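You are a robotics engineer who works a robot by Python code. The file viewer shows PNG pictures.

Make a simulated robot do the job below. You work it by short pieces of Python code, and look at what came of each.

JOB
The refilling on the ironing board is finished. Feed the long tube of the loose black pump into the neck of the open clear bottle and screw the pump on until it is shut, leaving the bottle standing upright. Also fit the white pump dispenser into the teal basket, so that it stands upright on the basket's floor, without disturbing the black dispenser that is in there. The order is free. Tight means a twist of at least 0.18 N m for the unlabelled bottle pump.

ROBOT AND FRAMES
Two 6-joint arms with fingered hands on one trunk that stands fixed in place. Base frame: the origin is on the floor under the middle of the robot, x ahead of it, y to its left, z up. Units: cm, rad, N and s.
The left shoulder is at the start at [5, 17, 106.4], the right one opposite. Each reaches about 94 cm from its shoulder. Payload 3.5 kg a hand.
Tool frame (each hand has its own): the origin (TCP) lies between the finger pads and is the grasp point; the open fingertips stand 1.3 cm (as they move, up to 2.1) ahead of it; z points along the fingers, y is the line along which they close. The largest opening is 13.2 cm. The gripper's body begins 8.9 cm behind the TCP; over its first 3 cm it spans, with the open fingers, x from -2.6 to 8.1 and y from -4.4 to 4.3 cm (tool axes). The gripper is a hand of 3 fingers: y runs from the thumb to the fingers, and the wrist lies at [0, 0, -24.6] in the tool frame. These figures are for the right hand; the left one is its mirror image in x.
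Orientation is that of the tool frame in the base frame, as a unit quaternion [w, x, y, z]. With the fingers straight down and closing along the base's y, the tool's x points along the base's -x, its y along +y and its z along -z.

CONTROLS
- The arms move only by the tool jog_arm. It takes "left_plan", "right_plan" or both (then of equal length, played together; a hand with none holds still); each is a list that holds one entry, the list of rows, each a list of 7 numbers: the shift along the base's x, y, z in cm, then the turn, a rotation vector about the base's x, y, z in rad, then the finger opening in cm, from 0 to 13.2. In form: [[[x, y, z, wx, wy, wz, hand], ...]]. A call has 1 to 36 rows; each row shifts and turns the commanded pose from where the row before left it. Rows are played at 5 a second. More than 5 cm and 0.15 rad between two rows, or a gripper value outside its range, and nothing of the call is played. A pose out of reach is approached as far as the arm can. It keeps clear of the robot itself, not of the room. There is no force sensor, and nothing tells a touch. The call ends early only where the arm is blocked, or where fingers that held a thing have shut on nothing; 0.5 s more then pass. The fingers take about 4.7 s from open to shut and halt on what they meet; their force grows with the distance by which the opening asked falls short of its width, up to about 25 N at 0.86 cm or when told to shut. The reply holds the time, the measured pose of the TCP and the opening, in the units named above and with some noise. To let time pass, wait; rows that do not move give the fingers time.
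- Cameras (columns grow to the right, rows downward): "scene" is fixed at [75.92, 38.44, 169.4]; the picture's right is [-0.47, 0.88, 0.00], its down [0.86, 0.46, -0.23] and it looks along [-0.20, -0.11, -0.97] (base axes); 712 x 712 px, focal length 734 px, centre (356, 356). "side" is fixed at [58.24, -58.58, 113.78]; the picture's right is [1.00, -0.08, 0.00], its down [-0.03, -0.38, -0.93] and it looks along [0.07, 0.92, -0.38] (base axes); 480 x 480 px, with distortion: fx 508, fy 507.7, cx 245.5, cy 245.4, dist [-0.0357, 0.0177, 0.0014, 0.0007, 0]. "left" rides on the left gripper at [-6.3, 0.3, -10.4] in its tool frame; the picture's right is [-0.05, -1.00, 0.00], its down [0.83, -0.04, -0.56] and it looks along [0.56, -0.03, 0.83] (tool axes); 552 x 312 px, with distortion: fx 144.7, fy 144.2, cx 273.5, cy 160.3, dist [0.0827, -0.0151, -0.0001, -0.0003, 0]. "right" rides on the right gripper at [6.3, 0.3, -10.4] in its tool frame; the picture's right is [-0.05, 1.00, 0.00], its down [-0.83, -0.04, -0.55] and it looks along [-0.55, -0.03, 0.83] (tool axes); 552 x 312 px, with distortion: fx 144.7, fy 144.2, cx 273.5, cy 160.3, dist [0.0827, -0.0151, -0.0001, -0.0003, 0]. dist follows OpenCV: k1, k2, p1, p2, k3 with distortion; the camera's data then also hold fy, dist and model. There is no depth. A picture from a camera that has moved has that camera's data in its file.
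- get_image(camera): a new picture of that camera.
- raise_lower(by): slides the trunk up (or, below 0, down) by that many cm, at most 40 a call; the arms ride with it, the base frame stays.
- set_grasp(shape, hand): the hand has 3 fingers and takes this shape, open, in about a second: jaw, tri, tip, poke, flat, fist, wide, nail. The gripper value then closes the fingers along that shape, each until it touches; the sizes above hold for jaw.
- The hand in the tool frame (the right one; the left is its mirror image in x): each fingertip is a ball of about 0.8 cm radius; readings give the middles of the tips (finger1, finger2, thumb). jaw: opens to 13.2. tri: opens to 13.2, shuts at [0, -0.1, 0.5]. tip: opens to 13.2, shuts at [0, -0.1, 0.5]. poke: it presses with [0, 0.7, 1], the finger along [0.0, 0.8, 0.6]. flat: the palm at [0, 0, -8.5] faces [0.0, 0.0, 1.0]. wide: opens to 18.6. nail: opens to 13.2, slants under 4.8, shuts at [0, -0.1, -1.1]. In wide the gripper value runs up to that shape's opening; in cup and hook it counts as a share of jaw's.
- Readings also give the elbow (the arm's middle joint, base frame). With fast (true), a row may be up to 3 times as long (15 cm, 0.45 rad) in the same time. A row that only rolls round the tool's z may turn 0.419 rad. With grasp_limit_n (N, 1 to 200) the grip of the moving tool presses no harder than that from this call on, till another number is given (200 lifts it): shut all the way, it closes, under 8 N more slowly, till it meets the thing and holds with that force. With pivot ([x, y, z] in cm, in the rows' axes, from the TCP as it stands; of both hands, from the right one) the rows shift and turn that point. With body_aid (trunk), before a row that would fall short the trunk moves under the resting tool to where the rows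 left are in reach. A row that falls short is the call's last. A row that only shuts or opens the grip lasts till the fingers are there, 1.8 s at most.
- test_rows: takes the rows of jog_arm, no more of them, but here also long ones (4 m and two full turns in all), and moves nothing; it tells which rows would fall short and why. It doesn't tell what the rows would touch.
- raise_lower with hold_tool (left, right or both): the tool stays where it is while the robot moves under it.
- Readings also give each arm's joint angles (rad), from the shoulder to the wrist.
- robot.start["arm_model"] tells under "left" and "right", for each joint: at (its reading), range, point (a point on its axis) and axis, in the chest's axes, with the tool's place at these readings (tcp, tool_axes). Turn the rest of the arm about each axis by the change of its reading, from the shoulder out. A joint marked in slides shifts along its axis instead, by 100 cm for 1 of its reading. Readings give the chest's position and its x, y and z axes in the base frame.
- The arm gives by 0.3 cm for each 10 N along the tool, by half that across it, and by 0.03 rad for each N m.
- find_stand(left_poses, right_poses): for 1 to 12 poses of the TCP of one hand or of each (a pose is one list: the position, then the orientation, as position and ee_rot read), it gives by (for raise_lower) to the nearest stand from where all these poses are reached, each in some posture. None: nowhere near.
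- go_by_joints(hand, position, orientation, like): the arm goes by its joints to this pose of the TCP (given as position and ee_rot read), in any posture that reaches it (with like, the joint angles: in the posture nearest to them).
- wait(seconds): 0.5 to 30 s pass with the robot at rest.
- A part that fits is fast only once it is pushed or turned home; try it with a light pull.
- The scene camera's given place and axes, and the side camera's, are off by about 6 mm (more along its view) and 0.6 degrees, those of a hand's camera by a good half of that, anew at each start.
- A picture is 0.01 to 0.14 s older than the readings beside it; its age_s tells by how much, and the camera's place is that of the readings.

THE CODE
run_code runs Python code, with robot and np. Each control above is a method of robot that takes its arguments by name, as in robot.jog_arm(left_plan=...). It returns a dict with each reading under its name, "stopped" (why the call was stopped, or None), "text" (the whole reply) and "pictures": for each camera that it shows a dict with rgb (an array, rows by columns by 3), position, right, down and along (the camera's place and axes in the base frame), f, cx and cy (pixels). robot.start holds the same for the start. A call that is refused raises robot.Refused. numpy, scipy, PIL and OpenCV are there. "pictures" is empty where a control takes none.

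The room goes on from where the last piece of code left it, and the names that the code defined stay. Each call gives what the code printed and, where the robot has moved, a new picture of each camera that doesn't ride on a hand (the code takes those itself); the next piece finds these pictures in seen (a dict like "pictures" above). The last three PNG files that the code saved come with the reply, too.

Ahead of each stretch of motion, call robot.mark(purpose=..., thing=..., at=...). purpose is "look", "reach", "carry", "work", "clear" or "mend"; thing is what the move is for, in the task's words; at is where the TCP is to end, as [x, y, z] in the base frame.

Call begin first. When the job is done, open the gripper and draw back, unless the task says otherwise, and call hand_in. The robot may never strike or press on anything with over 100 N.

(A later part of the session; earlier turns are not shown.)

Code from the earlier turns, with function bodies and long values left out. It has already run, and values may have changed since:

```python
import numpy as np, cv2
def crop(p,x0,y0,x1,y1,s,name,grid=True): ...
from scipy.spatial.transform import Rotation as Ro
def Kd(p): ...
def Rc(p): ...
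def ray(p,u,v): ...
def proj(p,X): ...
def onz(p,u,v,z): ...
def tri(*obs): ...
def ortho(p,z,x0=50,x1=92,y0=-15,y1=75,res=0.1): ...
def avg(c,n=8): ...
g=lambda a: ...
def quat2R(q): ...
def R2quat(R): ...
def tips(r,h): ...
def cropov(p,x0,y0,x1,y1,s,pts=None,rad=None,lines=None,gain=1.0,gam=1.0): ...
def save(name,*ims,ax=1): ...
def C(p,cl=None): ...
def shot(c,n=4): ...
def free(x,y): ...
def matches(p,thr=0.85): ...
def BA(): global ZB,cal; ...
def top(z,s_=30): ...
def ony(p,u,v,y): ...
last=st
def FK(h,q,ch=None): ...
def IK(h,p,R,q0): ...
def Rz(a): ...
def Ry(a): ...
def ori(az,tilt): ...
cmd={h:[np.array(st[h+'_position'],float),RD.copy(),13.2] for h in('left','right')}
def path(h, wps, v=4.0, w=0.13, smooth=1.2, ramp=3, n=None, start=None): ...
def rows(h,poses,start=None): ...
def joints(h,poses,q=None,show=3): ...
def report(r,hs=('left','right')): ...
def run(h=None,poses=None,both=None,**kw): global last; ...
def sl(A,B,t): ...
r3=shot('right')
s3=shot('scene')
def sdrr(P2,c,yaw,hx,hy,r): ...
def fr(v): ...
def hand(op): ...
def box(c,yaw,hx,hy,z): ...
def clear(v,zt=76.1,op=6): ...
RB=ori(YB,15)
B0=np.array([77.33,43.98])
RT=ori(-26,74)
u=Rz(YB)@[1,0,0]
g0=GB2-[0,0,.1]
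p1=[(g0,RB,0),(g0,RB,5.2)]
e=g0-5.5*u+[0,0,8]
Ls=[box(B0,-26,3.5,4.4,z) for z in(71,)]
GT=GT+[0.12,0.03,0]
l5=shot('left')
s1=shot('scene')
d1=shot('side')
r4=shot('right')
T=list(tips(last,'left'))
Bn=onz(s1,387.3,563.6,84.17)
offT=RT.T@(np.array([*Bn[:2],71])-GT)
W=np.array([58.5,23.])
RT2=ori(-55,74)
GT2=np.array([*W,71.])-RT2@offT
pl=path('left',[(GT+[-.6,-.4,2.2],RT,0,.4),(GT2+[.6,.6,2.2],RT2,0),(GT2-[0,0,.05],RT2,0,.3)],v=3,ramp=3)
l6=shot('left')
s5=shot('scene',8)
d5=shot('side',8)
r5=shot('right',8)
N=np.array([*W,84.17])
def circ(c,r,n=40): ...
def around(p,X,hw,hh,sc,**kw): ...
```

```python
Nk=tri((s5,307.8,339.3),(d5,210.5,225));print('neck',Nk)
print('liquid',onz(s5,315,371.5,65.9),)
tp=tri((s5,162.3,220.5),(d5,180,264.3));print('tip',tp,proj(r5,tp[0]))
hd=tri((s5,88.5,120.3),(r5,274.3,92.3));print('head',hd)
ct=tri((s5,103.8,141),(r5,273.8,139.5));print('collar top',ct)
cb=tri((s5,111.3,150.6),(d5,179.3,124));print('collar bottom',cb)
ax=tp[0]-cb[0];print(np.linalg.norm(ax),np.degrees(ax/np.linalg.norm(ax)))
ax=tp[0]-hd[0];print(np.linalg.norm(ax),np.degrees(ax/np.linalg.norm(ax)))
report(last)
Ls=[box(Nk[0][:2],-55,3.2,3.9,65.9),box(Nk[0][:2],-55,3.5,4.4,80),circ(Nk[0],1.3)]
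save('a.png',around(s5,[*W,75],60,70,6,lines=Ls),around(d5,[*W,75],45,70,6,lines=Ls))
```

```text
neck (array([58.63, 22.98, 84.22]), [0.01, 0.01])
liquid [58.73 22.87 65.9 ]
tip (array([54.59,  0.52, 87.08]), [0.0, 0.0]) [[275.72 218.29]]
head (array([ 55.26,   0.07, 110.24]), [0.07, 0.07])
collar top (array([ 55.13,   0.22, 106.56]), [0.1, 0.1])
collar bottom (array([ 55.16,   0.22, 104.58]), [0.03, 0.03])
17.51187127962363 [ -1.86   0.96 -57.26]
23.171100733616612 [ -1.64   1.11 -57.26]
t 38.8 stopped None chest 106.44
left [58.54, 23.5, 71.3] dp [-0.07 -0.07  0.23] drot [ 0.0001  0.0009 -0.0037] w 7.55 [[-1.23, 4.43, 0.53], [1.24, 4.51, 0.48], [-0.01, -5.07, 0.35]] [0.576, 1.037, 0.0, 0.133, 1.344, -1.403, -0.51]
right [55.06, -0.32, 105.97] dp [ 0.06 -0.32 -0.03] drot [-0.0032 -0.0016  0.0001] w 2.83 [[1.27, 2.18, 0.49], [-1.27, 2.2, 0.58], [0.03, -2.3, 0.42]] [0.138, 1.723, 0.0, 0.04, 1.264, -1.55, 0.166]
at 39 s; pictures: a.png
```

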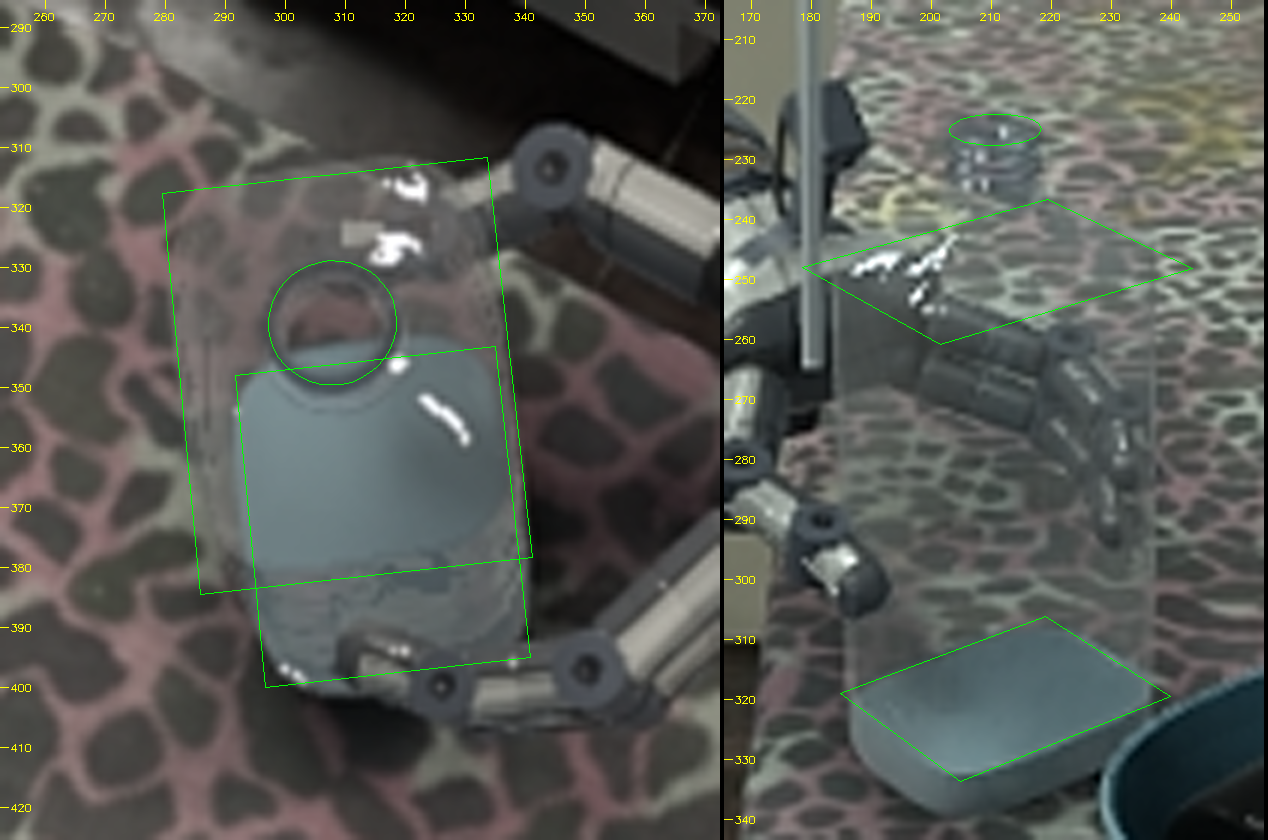

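```python
N=Nk[0].copy()
pR,RR,_=cmd['right']
a=np.array([-1.75,1.05,-57.26]);a/=np.linalg.norm(a)
ax_t=RR.T@a; cb_t=RR.T@(tp[0]-17.5*a-pR)     # pump axis and collar-bottom in the tool frame
def align(a,b):
    v=np.cross(a,b);return Ro.from_rotvec(v/np.linalg.norm(v)*np.arctan2(np.linalg.norm(v),a@b)).as_matrix()
RI2=Rz(-4)@align(a,np.array([0,0,-1.]))@RR
def tcp_for(h,R=None):
    R=RI2 if R is None else R
    return N+[0,0,h]-R@cb_t
t1=tcp_for(17.5+1.3)
robot.mark(purpose='carry',thing='loose black pump',at=[float(x) for x in t1])
run('right',path('right',[(t1+[-.3,-2,.8],RI2,0),(t1,RI2,0,.5)],v=3.6),grasp_limit_n=14)
s6=shot('scene',8);d6=shot('side',8);r6=shot('right',8)
Ls=[circ(N,1.3)];tt=[N,N+[0,0,1.3]]
save('a.png',around(s6,N,30,35,9,pts=tt,lines=Ls),around(d6,N,25,35,9,pts=tt,lines=Ls),around(r6,N,20,26,12,pts=tt,lines=Ls))
tt=[N+[0,0,1.3],N+[0,0,1.3+14.3],N+[0,0,1.3+23.2]]
save('b.png',around(s6,N+[0,0,14],60,60,7,pts=tt),around(d6,N+[0,0,10],35,80,6,pts=tt))
```

```text
t 41.3 stopped None chest 106.44
right [58.48, 22.74, 104.53] dp [ 0.03 -0.09  0.08] drot [-0.0038 -0.0029  0.0025] w 2.83 [[1.27, 2.18, 0.49], [-1.17, 2.17, 0.47], [-0.03, -2.23, 0.38]] [-0.353, 1.686, 0.0, 0.082, 1.121, -1.011, 0.309]
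at 41 s; pictures: scene, side, a.png, b.png
```

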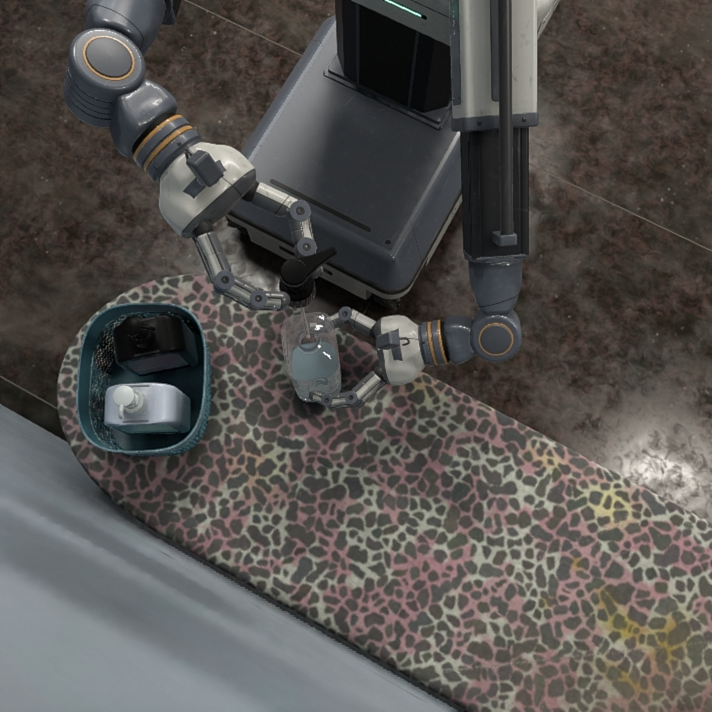

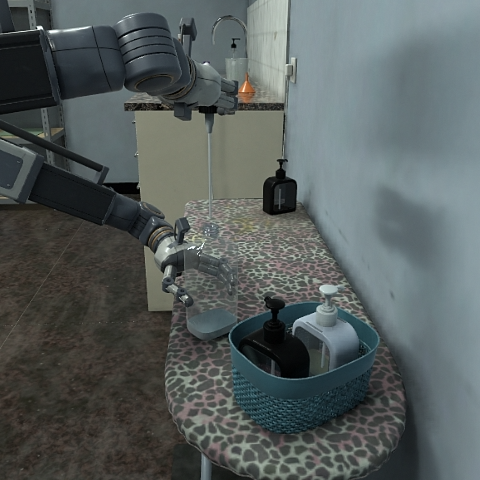

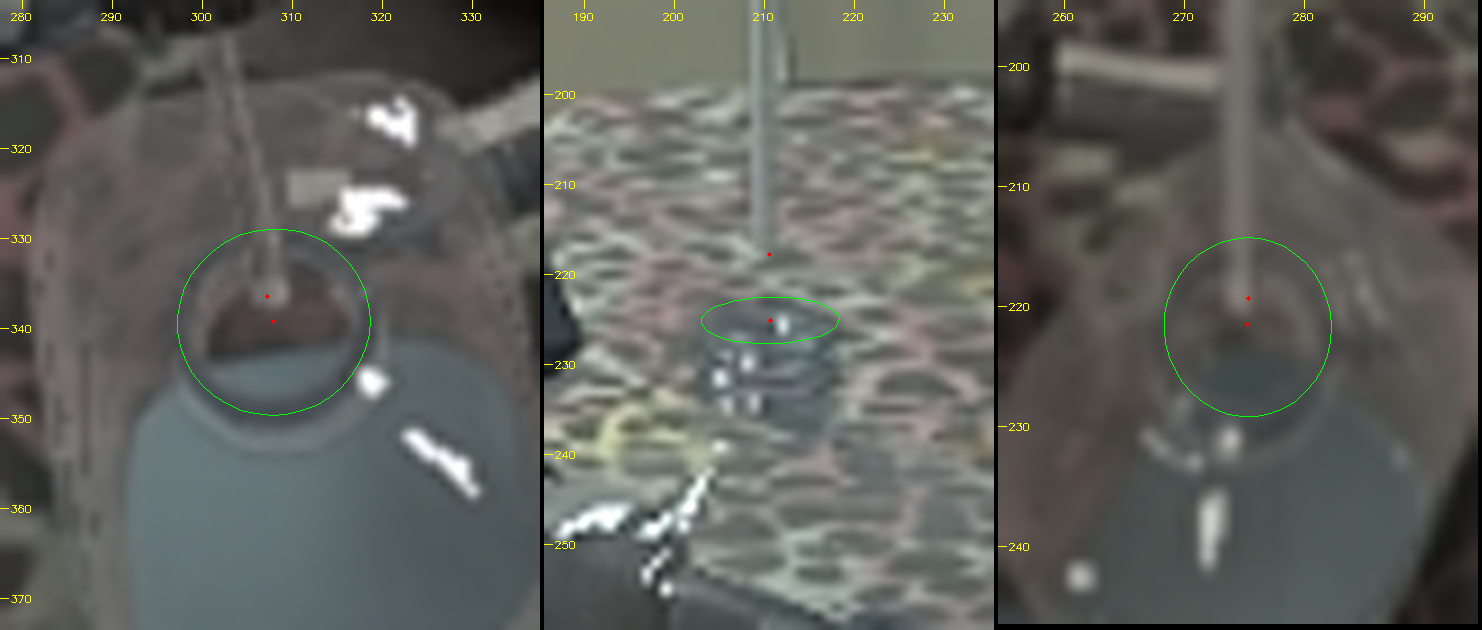

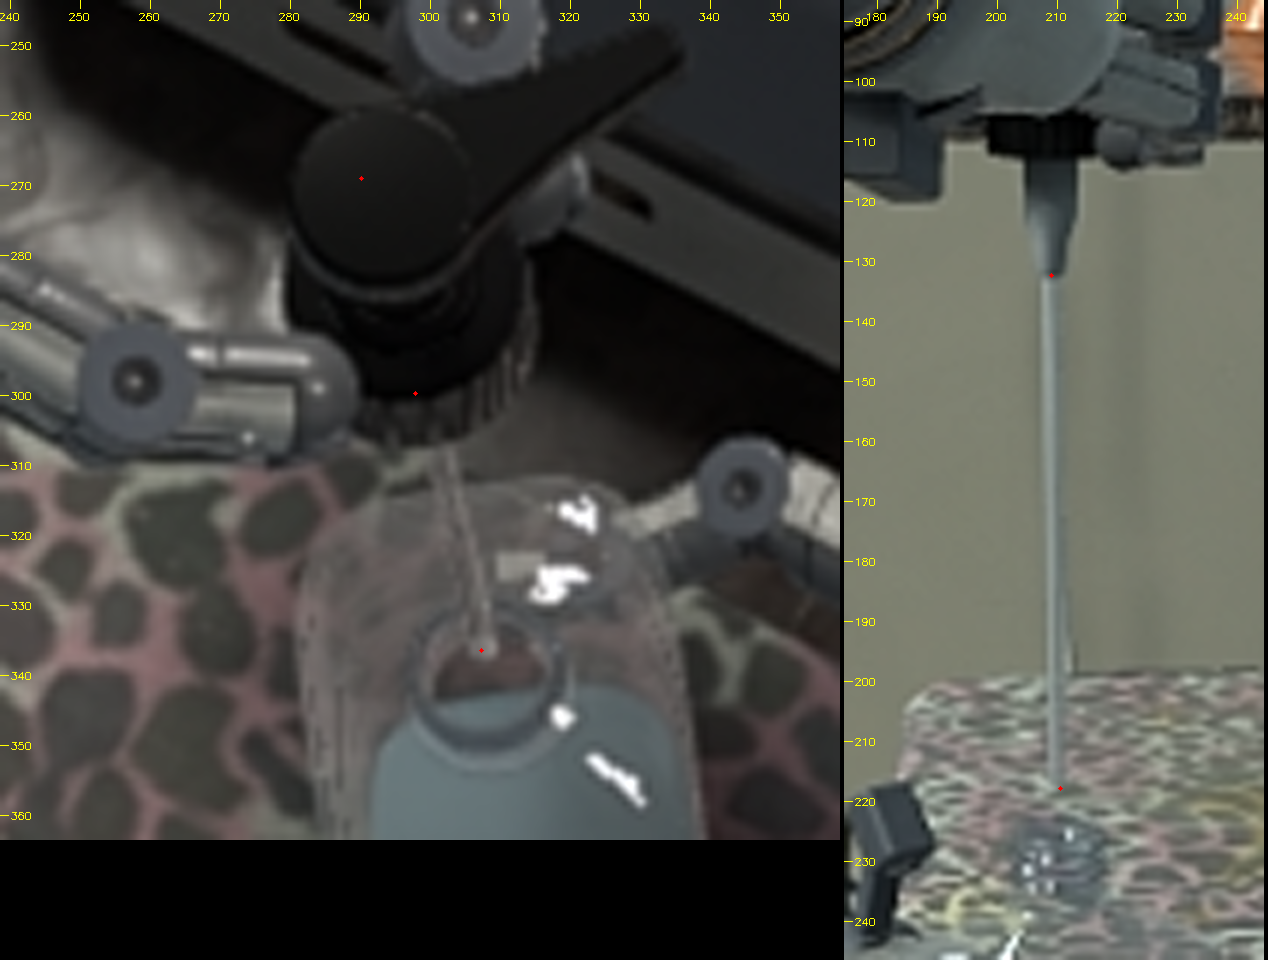

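```python
RI2=Ro.from_euler('x',0.55,degrees=True).as_matrix()@RI2
corr=np.array([0.03,-0.2,0])
t2=tcp_for(0.8)+corr
robot.mark(purpose='carry',thing='loose black pump',at=[float(x) for x in t2])
run('right',path('right',[(tcp_for(16)+corr*.4,sl(cmd['right'][1],RI2,.3),0,.6),(tcp_for(4)+corr,RI2,0),(t2,RI2,0,.6)],v=2.2,ramp=2))
s7=shot('scene',8);d7=shot('side',8);r7=shot('right',8)
Ls=[circ(N,1.3),circ(N-[0,0,2.2],1.3)];tt=[N+[0,0,.8+5.7],N+[0,0,.8-17.5]]
save('a.png',around(s7,N,30,35,9,pts=tt),around(d7,N-[0,0,6],35,70,6,pts=tt,lines=Ls))
save('b.png',cropov(r7,225,110,325,240,7,gam=.7),cropov(r7,225,110,325,240,7,lines=Ls+[circ(N+[0,0,.8],1.6),circ(N+[0,0,3.0],1.6)],gam=.7))
```

```text
t 44.2 stopped None chest 106.44
right [58.49, 22.3, 86.53] dp [ 0.01 -0.31  0.08] drot [-0.004  -0.0014  0.0011] w 2.83 [[1.27, 2.18, 0.49], [-1.17, 2.17, 0.47], [-0.03, -2.23, 0.38]] [-0.344, 1.325, 0.0, 0.091, 1.375, -0.902, -0.113]
at 44 s; pictures: scene, side, a.png, b.png
```

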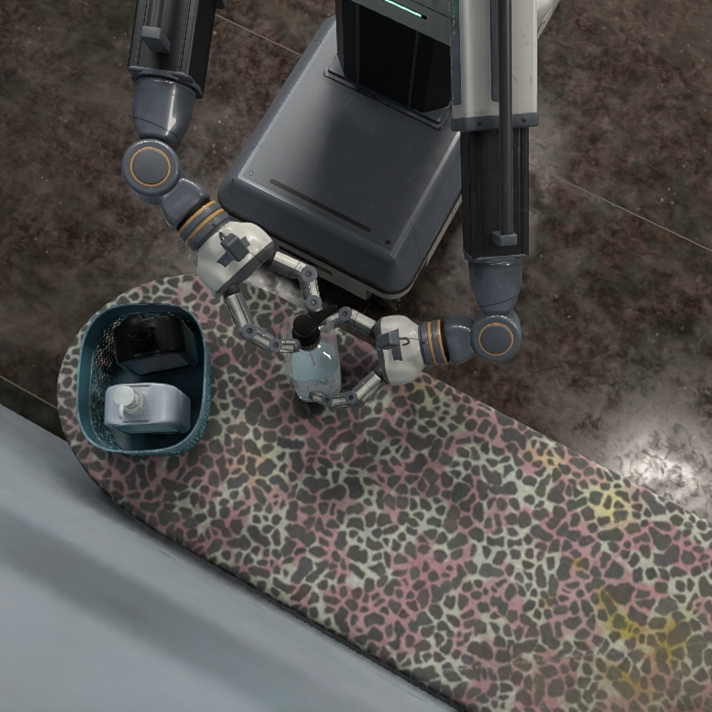

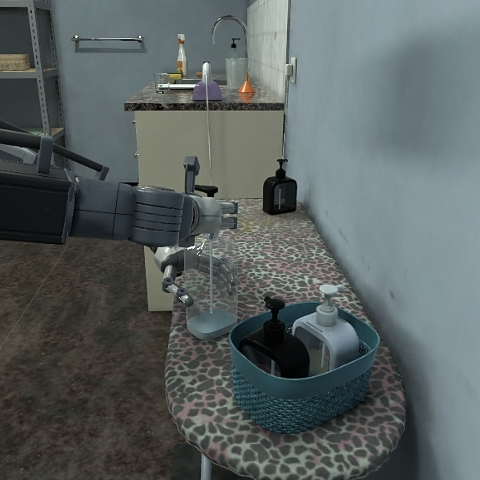

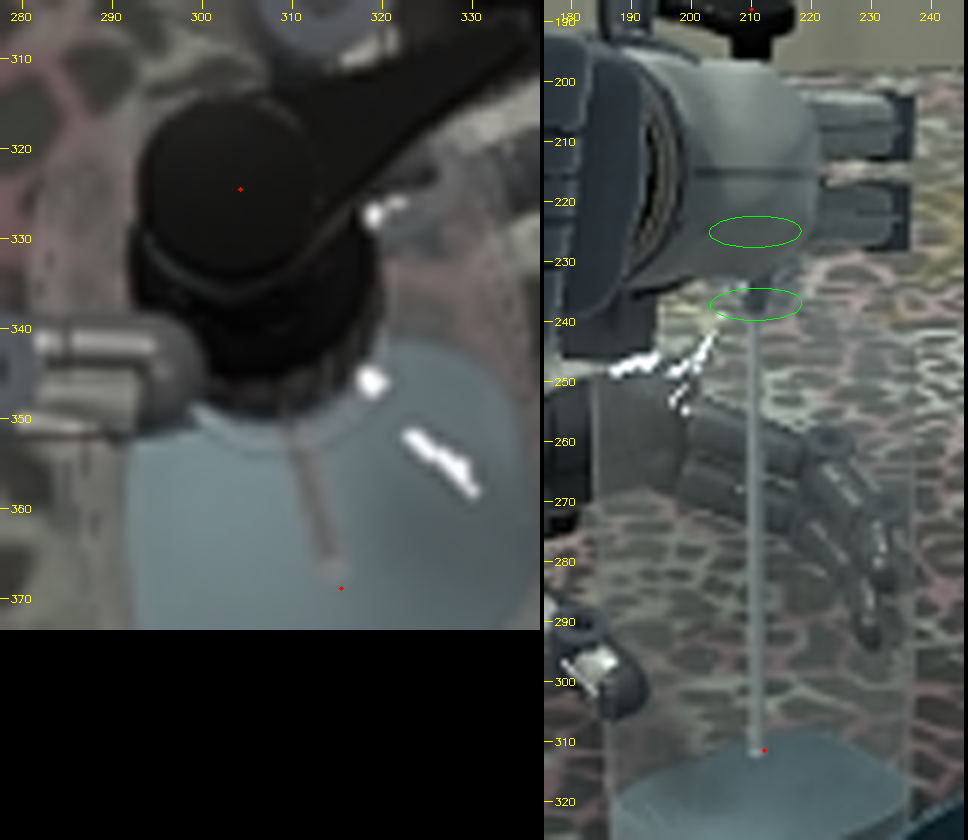

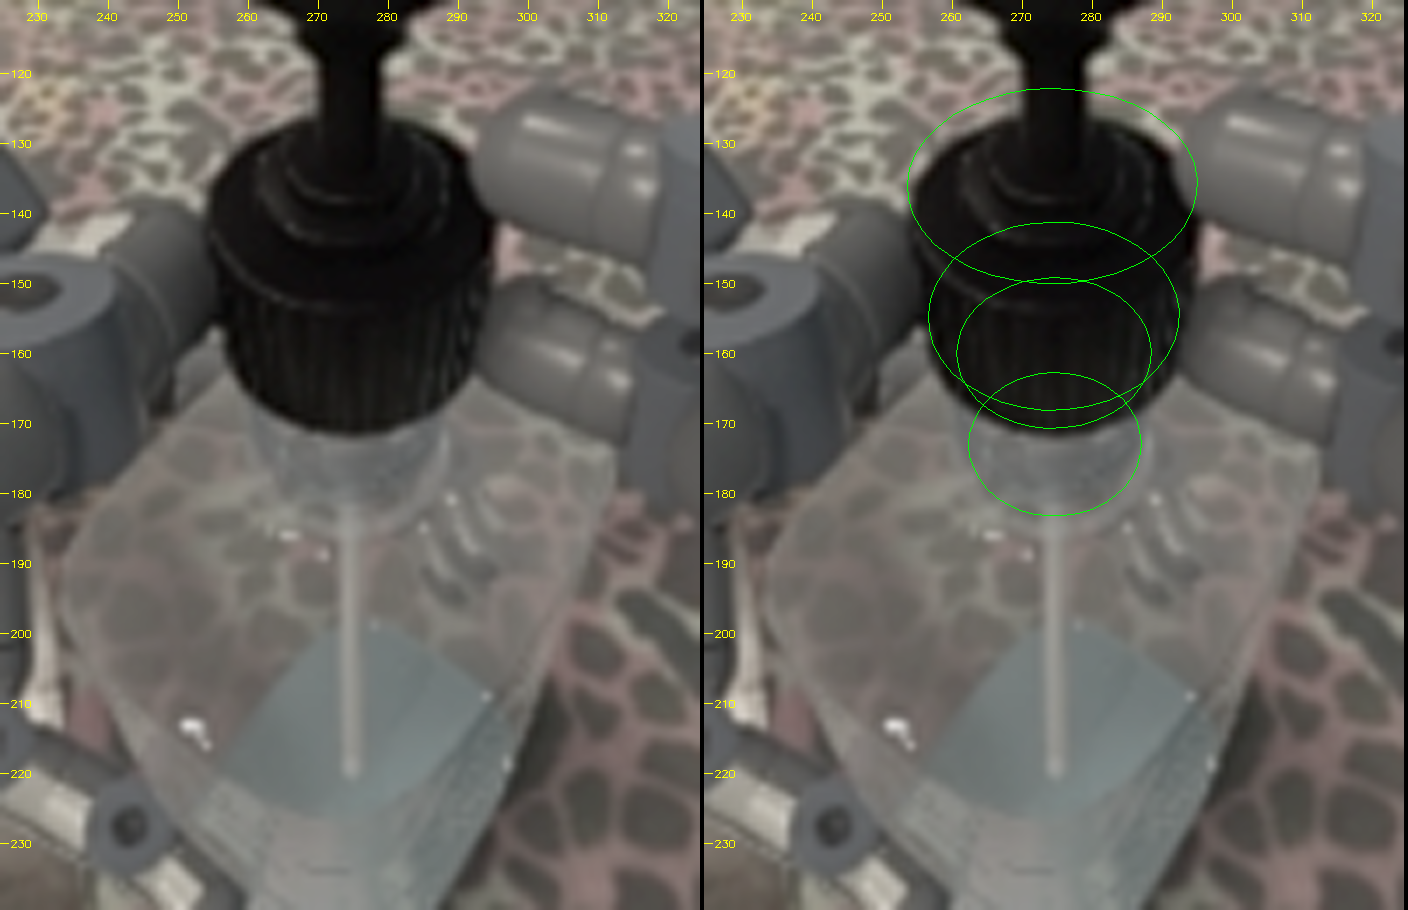

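```python
corr=corr+[0.04,0.14,0]
t3=tcp_for(-0.8)+corr
robot.mark(purpose='carry',thing='loose black pump',at=[float(x) for x in t3])
run('right',[(tcp_for(h)+corr,RI2,0) for h in(.55,.2,-.2,-.55,-.8)])
s8=shot('scene',8);d8=shot('side',8);r8=shot('right',8)
Ls=[circ(N,1.3),circ(N-[0,0,2.2],1.3)];tt=[N+[0,0,-.8+5.7],N+[0,0,-.8-17.5]]
save('a.png',around(s8,N,30,38,9,pts=tt),around(d8,N-[0,0,6],35,75,6,pts=tt,lines=Ls))
save('b.png',cropov(r7,225,80,325,240,6,gam=.7),cropov(r8,225,80,325,240,6,gam=.7))
report(last,('left',))
```

```text
t 45.7 stopped None chest 106.44
right [58.45, 22.65, 84.89] dp [-0.07 -0.1   0.04] drot [-0.004  -0.0014  0.0011] w 2.84 [[1.27, 2.18, 0.49], [-1.17, 2.17, 0.47], [-0.01, -2.38, 0.37]] [-0.349, 1.295, 0.0, 0.098, 1.398, -0.894, -0.148]
t 45.7 stopped None chest 106.44
left [58.53, 23.52, 71.3] dp [-0.08 -0.05  0.23] drot [ 0.0021  0.0012 -0.0019] w 7.55 [[-1.23, 4.43, 0.53], [1.24, 4.51, 0.48], [-0.01, -5.07, 0.35]] [0.576, 1.037, 0.0, 0.133, 1.344, -1.403, -0.51]
at 46 s; pictures: scene, side, a.png, b.png
```

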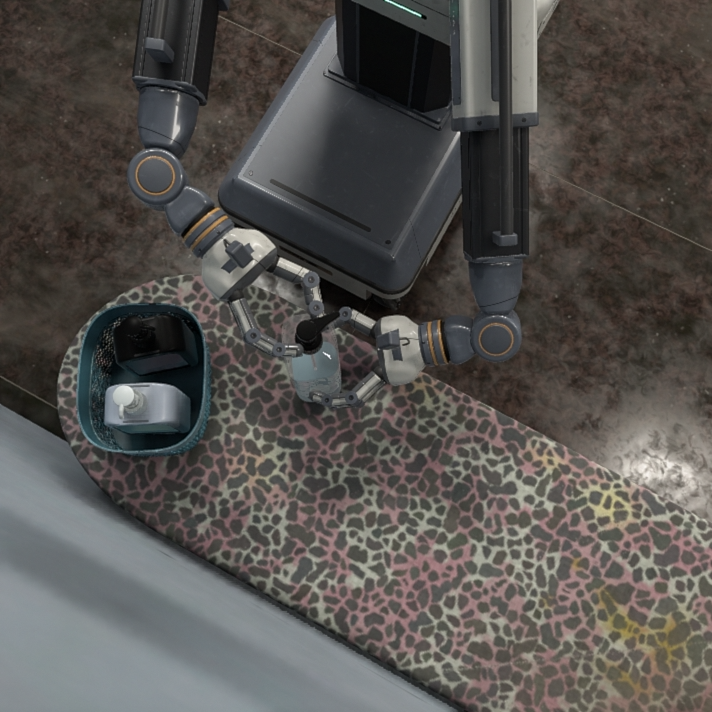

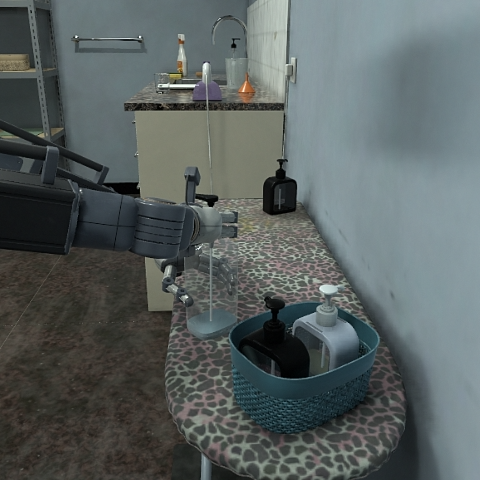

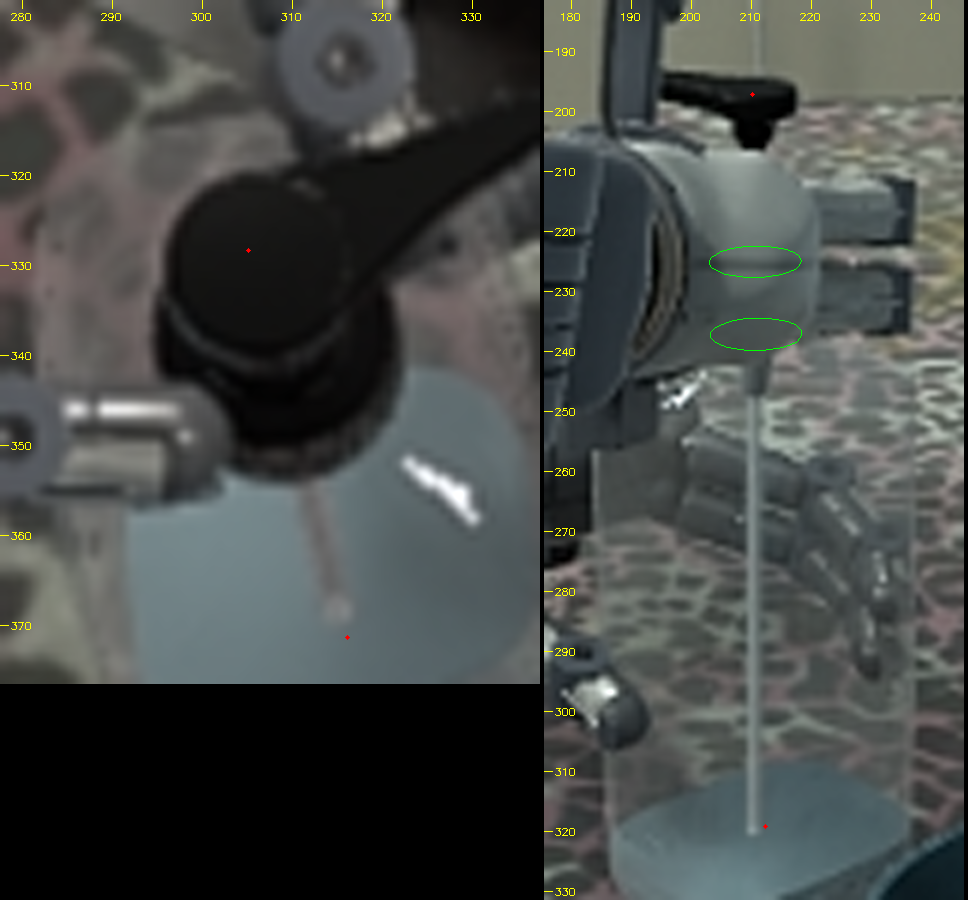

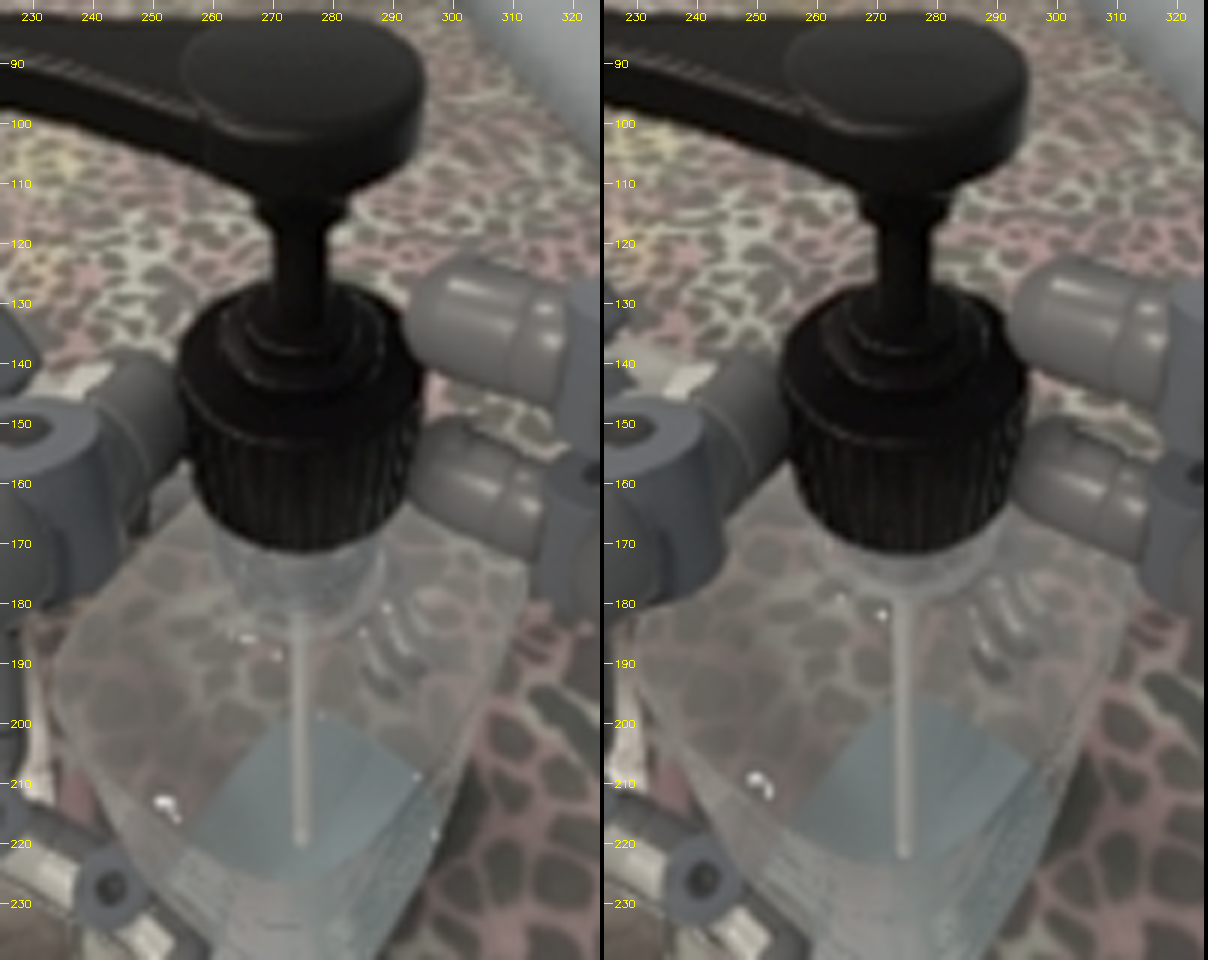

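```python
robot.mark(purpose='clear',thing='loose black pump',at=[float(x) for x in t3])
run('right',[(t3,RI2,6.0)])
s9=shot('scene',8);d9=shot('side',8);r9=shot('right',8)
save('a.png',around(s9,N,38,38,9,pts=tt),around(d9,N-[0,0,6],35,75,6,pts=tt,lines=Ls))
save('b.png',cropov(r8,225,80,325,240,6,gam=.7),cropov(r9,225,80,325,240,6,gam=.7))
```

```text
t 47.0 stopped None chest 106.44
right [58.47, 22.69, 84.89] dp [-0.05 -0.06  0.04] drot [-0.004  -0.0014  0.0011] w 5.95 [[1.16, 3.81, 0.46], [-1.21, 3.75, 0.47], [-0.06, -3.89, 0.36]] [-0.349, 1.297, 0.0, 0.098, 1.398, -0.894, -0.148]
at 47 s; pictures: scene, side, a.png, b.png
```

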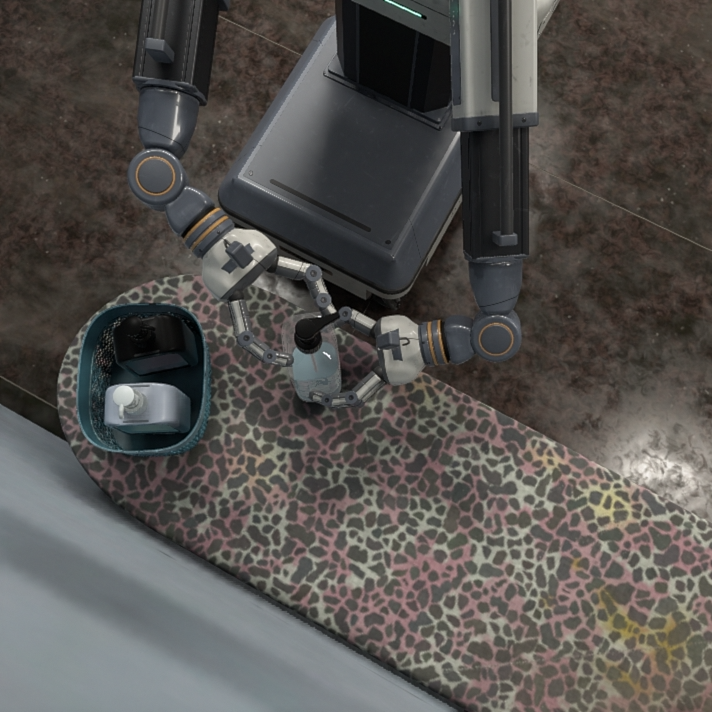

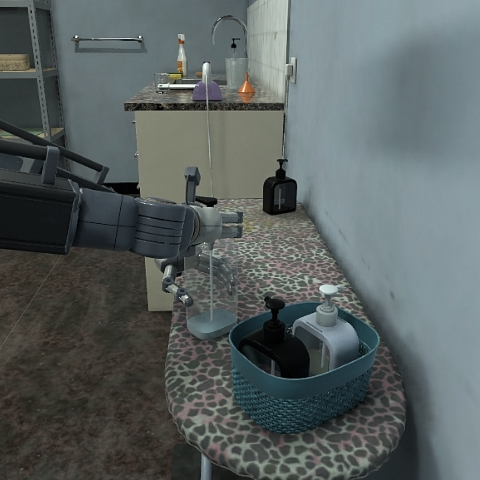

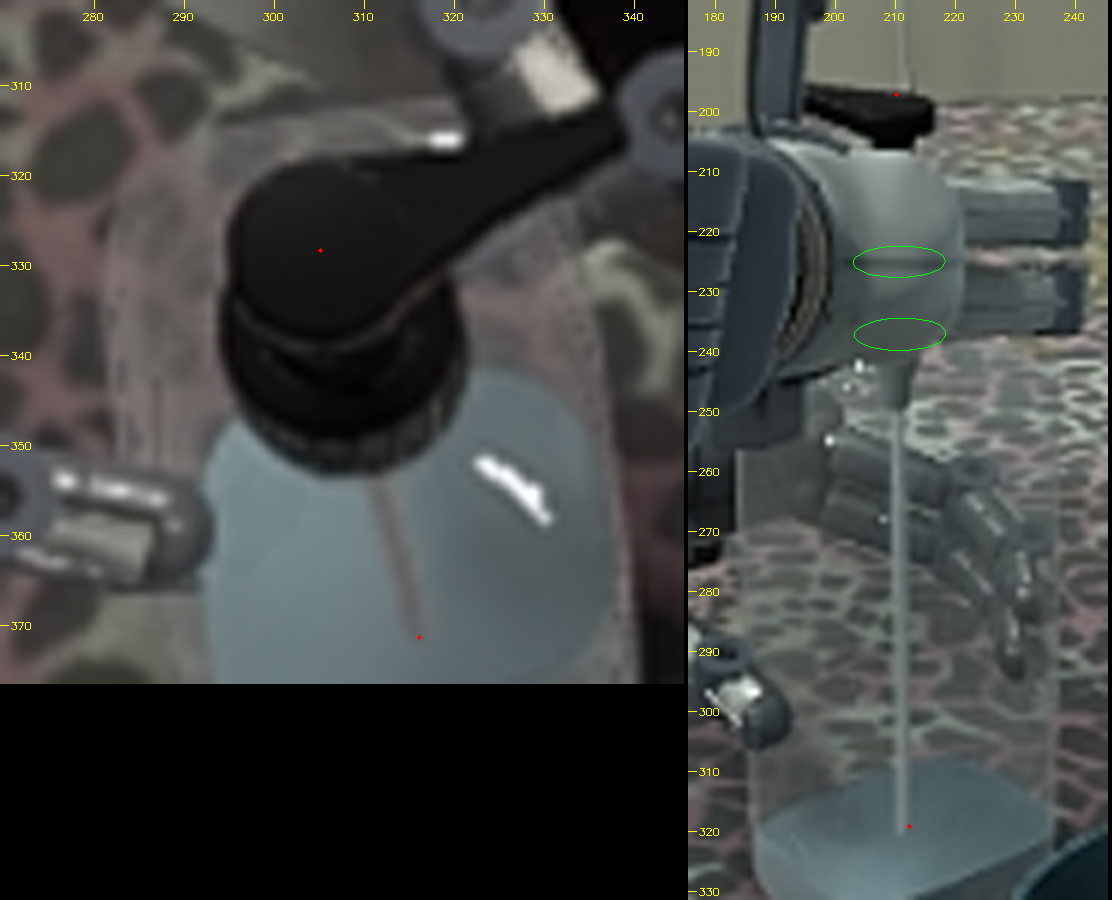

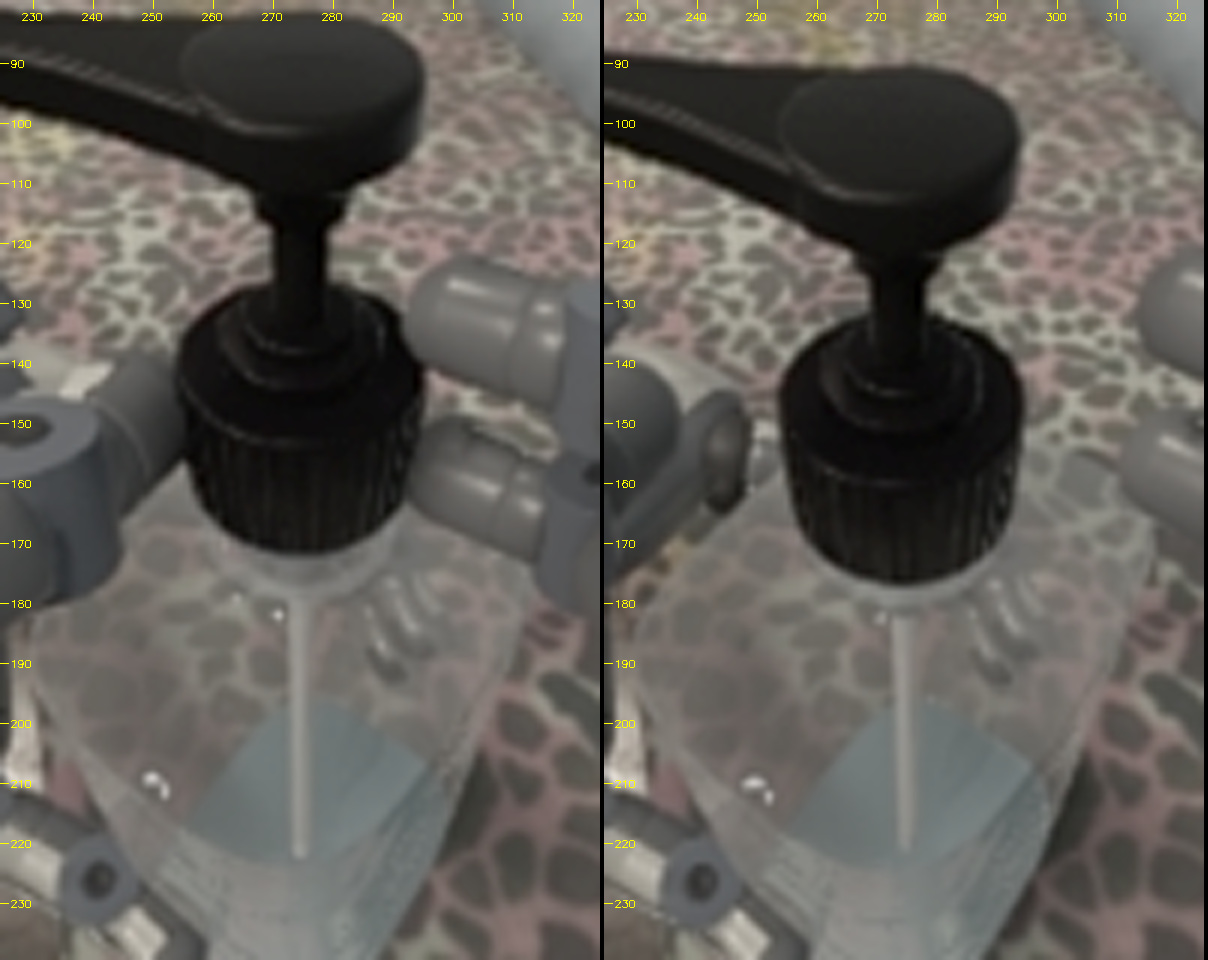

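```python
hd=tri((s9,304.7,328.3),(d9,209.2,199.7),(r9,273.8,100.5));print('head',hd, tri((s9,304.7,328.3),(d9,209.2,199.7)))
HZ0=hd[0][2]
print('collar bottom',onz(s9,308.2,340,HZ0-5.75))
nz=onz(s9,338,314.5,HZ0-.2)-hd[0];NA=np.degrees(np.arctan2(nz[1],nz[0]));print('nozzle',nz,NA)
AX=np.array([58.58,23.0]);CZ=HZ0-4.7
GS=np.array([*(AX+[0.03,0.1]),CZ+.45])
def top(psi): return Rz(psi)@np.diag([1.,-1,-1])   # fingers down, tool x at azimuth psi
def obst(NA,hz):
    dn=np.array([np.cos(np.radians(NA)),np.sin(np.radians(NA)),0]);c=np.array([*AX,hz-.5])
    noz=np.array([[*(c+dn*t),r] for t,r in((0,1.25),(1.5,.8),(2.5,.65),(3.2,.6),(3.6,.6))])
    pl,Rl,_=cmd['left'];cam=np.array([[*(pl+Rl@[-6.7,0,-11.2]),2.0],[*(pl+Rl@[-6,0,-13.5]),1.8]])
    return noz,cam
def chk(poses,NA,hz,ops=None):
    noz,cam=obst(NA,hz);o=[]
    for i,(p,R,gg) in enumerate(poses):
        op=gg if ops is None else ops[i];yt=op/2+.8
        J=np.array([[3.2,-9.6],[4.75+(yt-2.2)*.43,-4.9],[3.1+(yt-2.2)*.75,-1.55],[yt,.45]]);rr=[1.1,1.05,.95,.8];H=[]
        for x,sg in((1.2,1),(-1.2,1),(0,-1)):
            for k in range(3):
                for t in np.linspace(0,1,6): q=J[k]*(1-t)+J[k+1]*t;H.append([x,sg*q[0],q[1],rr[k]*(1-t)+rr[k+1]*t])
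        H=np.array(H+[[6.7,0,-11.2,2]]);X=H[:,:3]@R.T+p
        f=lambda O:(np.linalg.norm(X[:,None]-O[None,:,:3],axis=2)-H[:,3:4]-O[None,:,3]).min()
        b=(np.hypot(np.maximum(sdrr(X,AX,-55,3.5,4.4,1.5),0),np.maximum(X[:,2]-80.8,0))-H[:,3]).min()
        o.append([f(noz),f(cam),b])
    return np.array(o)
PSI0=NA+180-38
Rm=top(74+25)
pv=path('right',[((t3+GS)/2+[0,0,.3],sl(RI2,top(74),.55),9.5),(GS,Rm,9.5)],w=.148,ramp=1)
def rollrows(p,a0,a1,g,stepmax=22,dz=0,r0=.45,r1=.3):
    n=int(np.ceil(abs(a1-a0)/stepmax+ (1-r0)*1.5+(1-r1)*1.5));w=np.ones(n);w[0]=r0;w[1]=(1+r0)/2;w[-1]=min(w[-1],r1);w[-2]=min(w[-2],(1+r1)/2)
    c=np.cumsum(w)/w.sum();return [(p+np.array([0,0,dz*t]),top(a0+(a1-a0)*t),g) for t in c]
pv+=rollrows(GS,99,PSI0,9.5)
print(len(pv),PSI0,GS);joints('right',pv,show=2)
print(chk(pv,NA,HZ0,np.minimum(9.5,6+.5*np.arange(len(pv)))).T)
```

```text
head (array([58.49, 22.9 , 88.76]), [0.09, 0.04, 0.08]) (array([58.52, 22.86, 88.73]), [0.05, 0.05])
collar bottom [58.46 22.84 83.01]
nozzle [-3.26  2.52 -0.2 ] 142.28684983428207
22 284.28684983428207 [58.61 23.1  84.51]
0 [58.52 22.77 84.86] [-0.361  1.32   0.     0.097  1.298 -0.88  -0.058] step 0.10 
2 [58.54 22.84 84.91] [-0.415  1.443  0.     0.106  0.846 -0.94   0.339] step 0.22 
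4 [58.56 22.91 84.97] [-0.484  1.539  0.     0.136  0.493 -1.111  0.628] step 0.16 
6 [58.58 22.98 84.83] [-0.539  1.588  0.     0.178  0.293 -1.315  0.638] step 0.10 
8 [58.6  23.05 84.65] [-0.597  1.608  0.     0.22   0.125 -1.495  0.56 ] step 0.09 
10 [58.61 23.1  84.51] [-0.643  1.61   0.     0.249  0.    -1.61   0.486] step 0.04 
12 [58.61 23.1  84.51] [-0.643  1.61   0.     0.249  0.    -1.61   0.07 ] step 0.26 
14 [58.61 23.1  84.51] [-0.643  1.61   0.     0.249  0.    -1.61  -0.639] step 0.35 
16 [58.61 23.1  84.51] [-0.643  1.61   0.     0.249  0.    -1.61  -1.348] step 0.35 
18 [58.61 23.1  84.51] [-0.643  1.61   0.     0.249  0.    -1.61  -2.057] step 0.35 
20 [58.61 23.1  84.51] [-0.643  1.61   0.     0.249  0.    -1.61  -2.642] step 0.23 
21 [58.61 23.1  84.51] [-0.643  1.61   0.     0.249  0.    -1.61  -2.748] step 0.11 
[[2.35 2.43 2.36 2.23 2.07 2.16 2.4  2.63 2.67 2.68 2.67 3.23 3.45 3.44
  3.43 2.37 1.32 0.92 0.91 1.38 2.04 2.4 ]
 [5.1  4.99 4.89 4.8  4.73 4.8  5.06 5.42 5.85 6.3  6.51 7.31 7.66 5.85
  4.07 2.67 2.22 2.21 2.76 4.21 5.36 5.91]
 [2.09 2.13 2.19 2.3  2.45 2.58 2.65 2.54 2.48 2.48 2.51 2.55 2.63 2.55
  2.49 2.59 2.92 2.94 2.59 2.51 2.53 2.52]]
at 47 s; pictures: none, as the robot has not moved
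```

```python
AX=np.array([58.55,22.92]);GS=np.array([*(AX+[0.03,0.1]),CZ+.42]);PSI0=289
pv=path('right',[((t3+GS)/2+[0,0,.3],sl(RI2,top(74),.55),9.5),(GS,Rm,9.5)],w=.148,ramp=1)+rollrows(GS,99,PSI0,9.5)
pv[-2:]=[(p,R,6.0) for p,R,_ in pv[-2:]]
robot.mark(purpose='reach',thing='black pump collar',at=[float(x) for x in GS])
run('right',pv)
s10=shot('scene',8);d10=shot('side',8);r10=shot('right',8)
T=list(tips(last,'right'))
save('a.png',around(s10,N,60,60,6,pts=T,rad=.8),around(d10,N,45,45,8,pts=T,rad=.8))
save('b.png',cropov(r10,170,60,380,280,4.5,T,lines=[circ([*AX,CZ+1.1],1.58),circ([*AX,CZ-1.1],1.58)],gam=.6))
```

```text
t 51.9 stopped None chest 106.44
right [58.56, 22.79, 84.67] dp [-0.02 -0.23  0.19] drot [0.0007 0.0044 0.0066] w 6.83 [[1.16, 4.03, 0.44], [-1.22, 3.92, 0.44], [-0.01, -4.5, 0.5]] [-0.639, 1.614, 0.0, 0.248, 0.003, -1.616, -2.84]
at 52 s; pictures: scene, side, a.png, b.png
```

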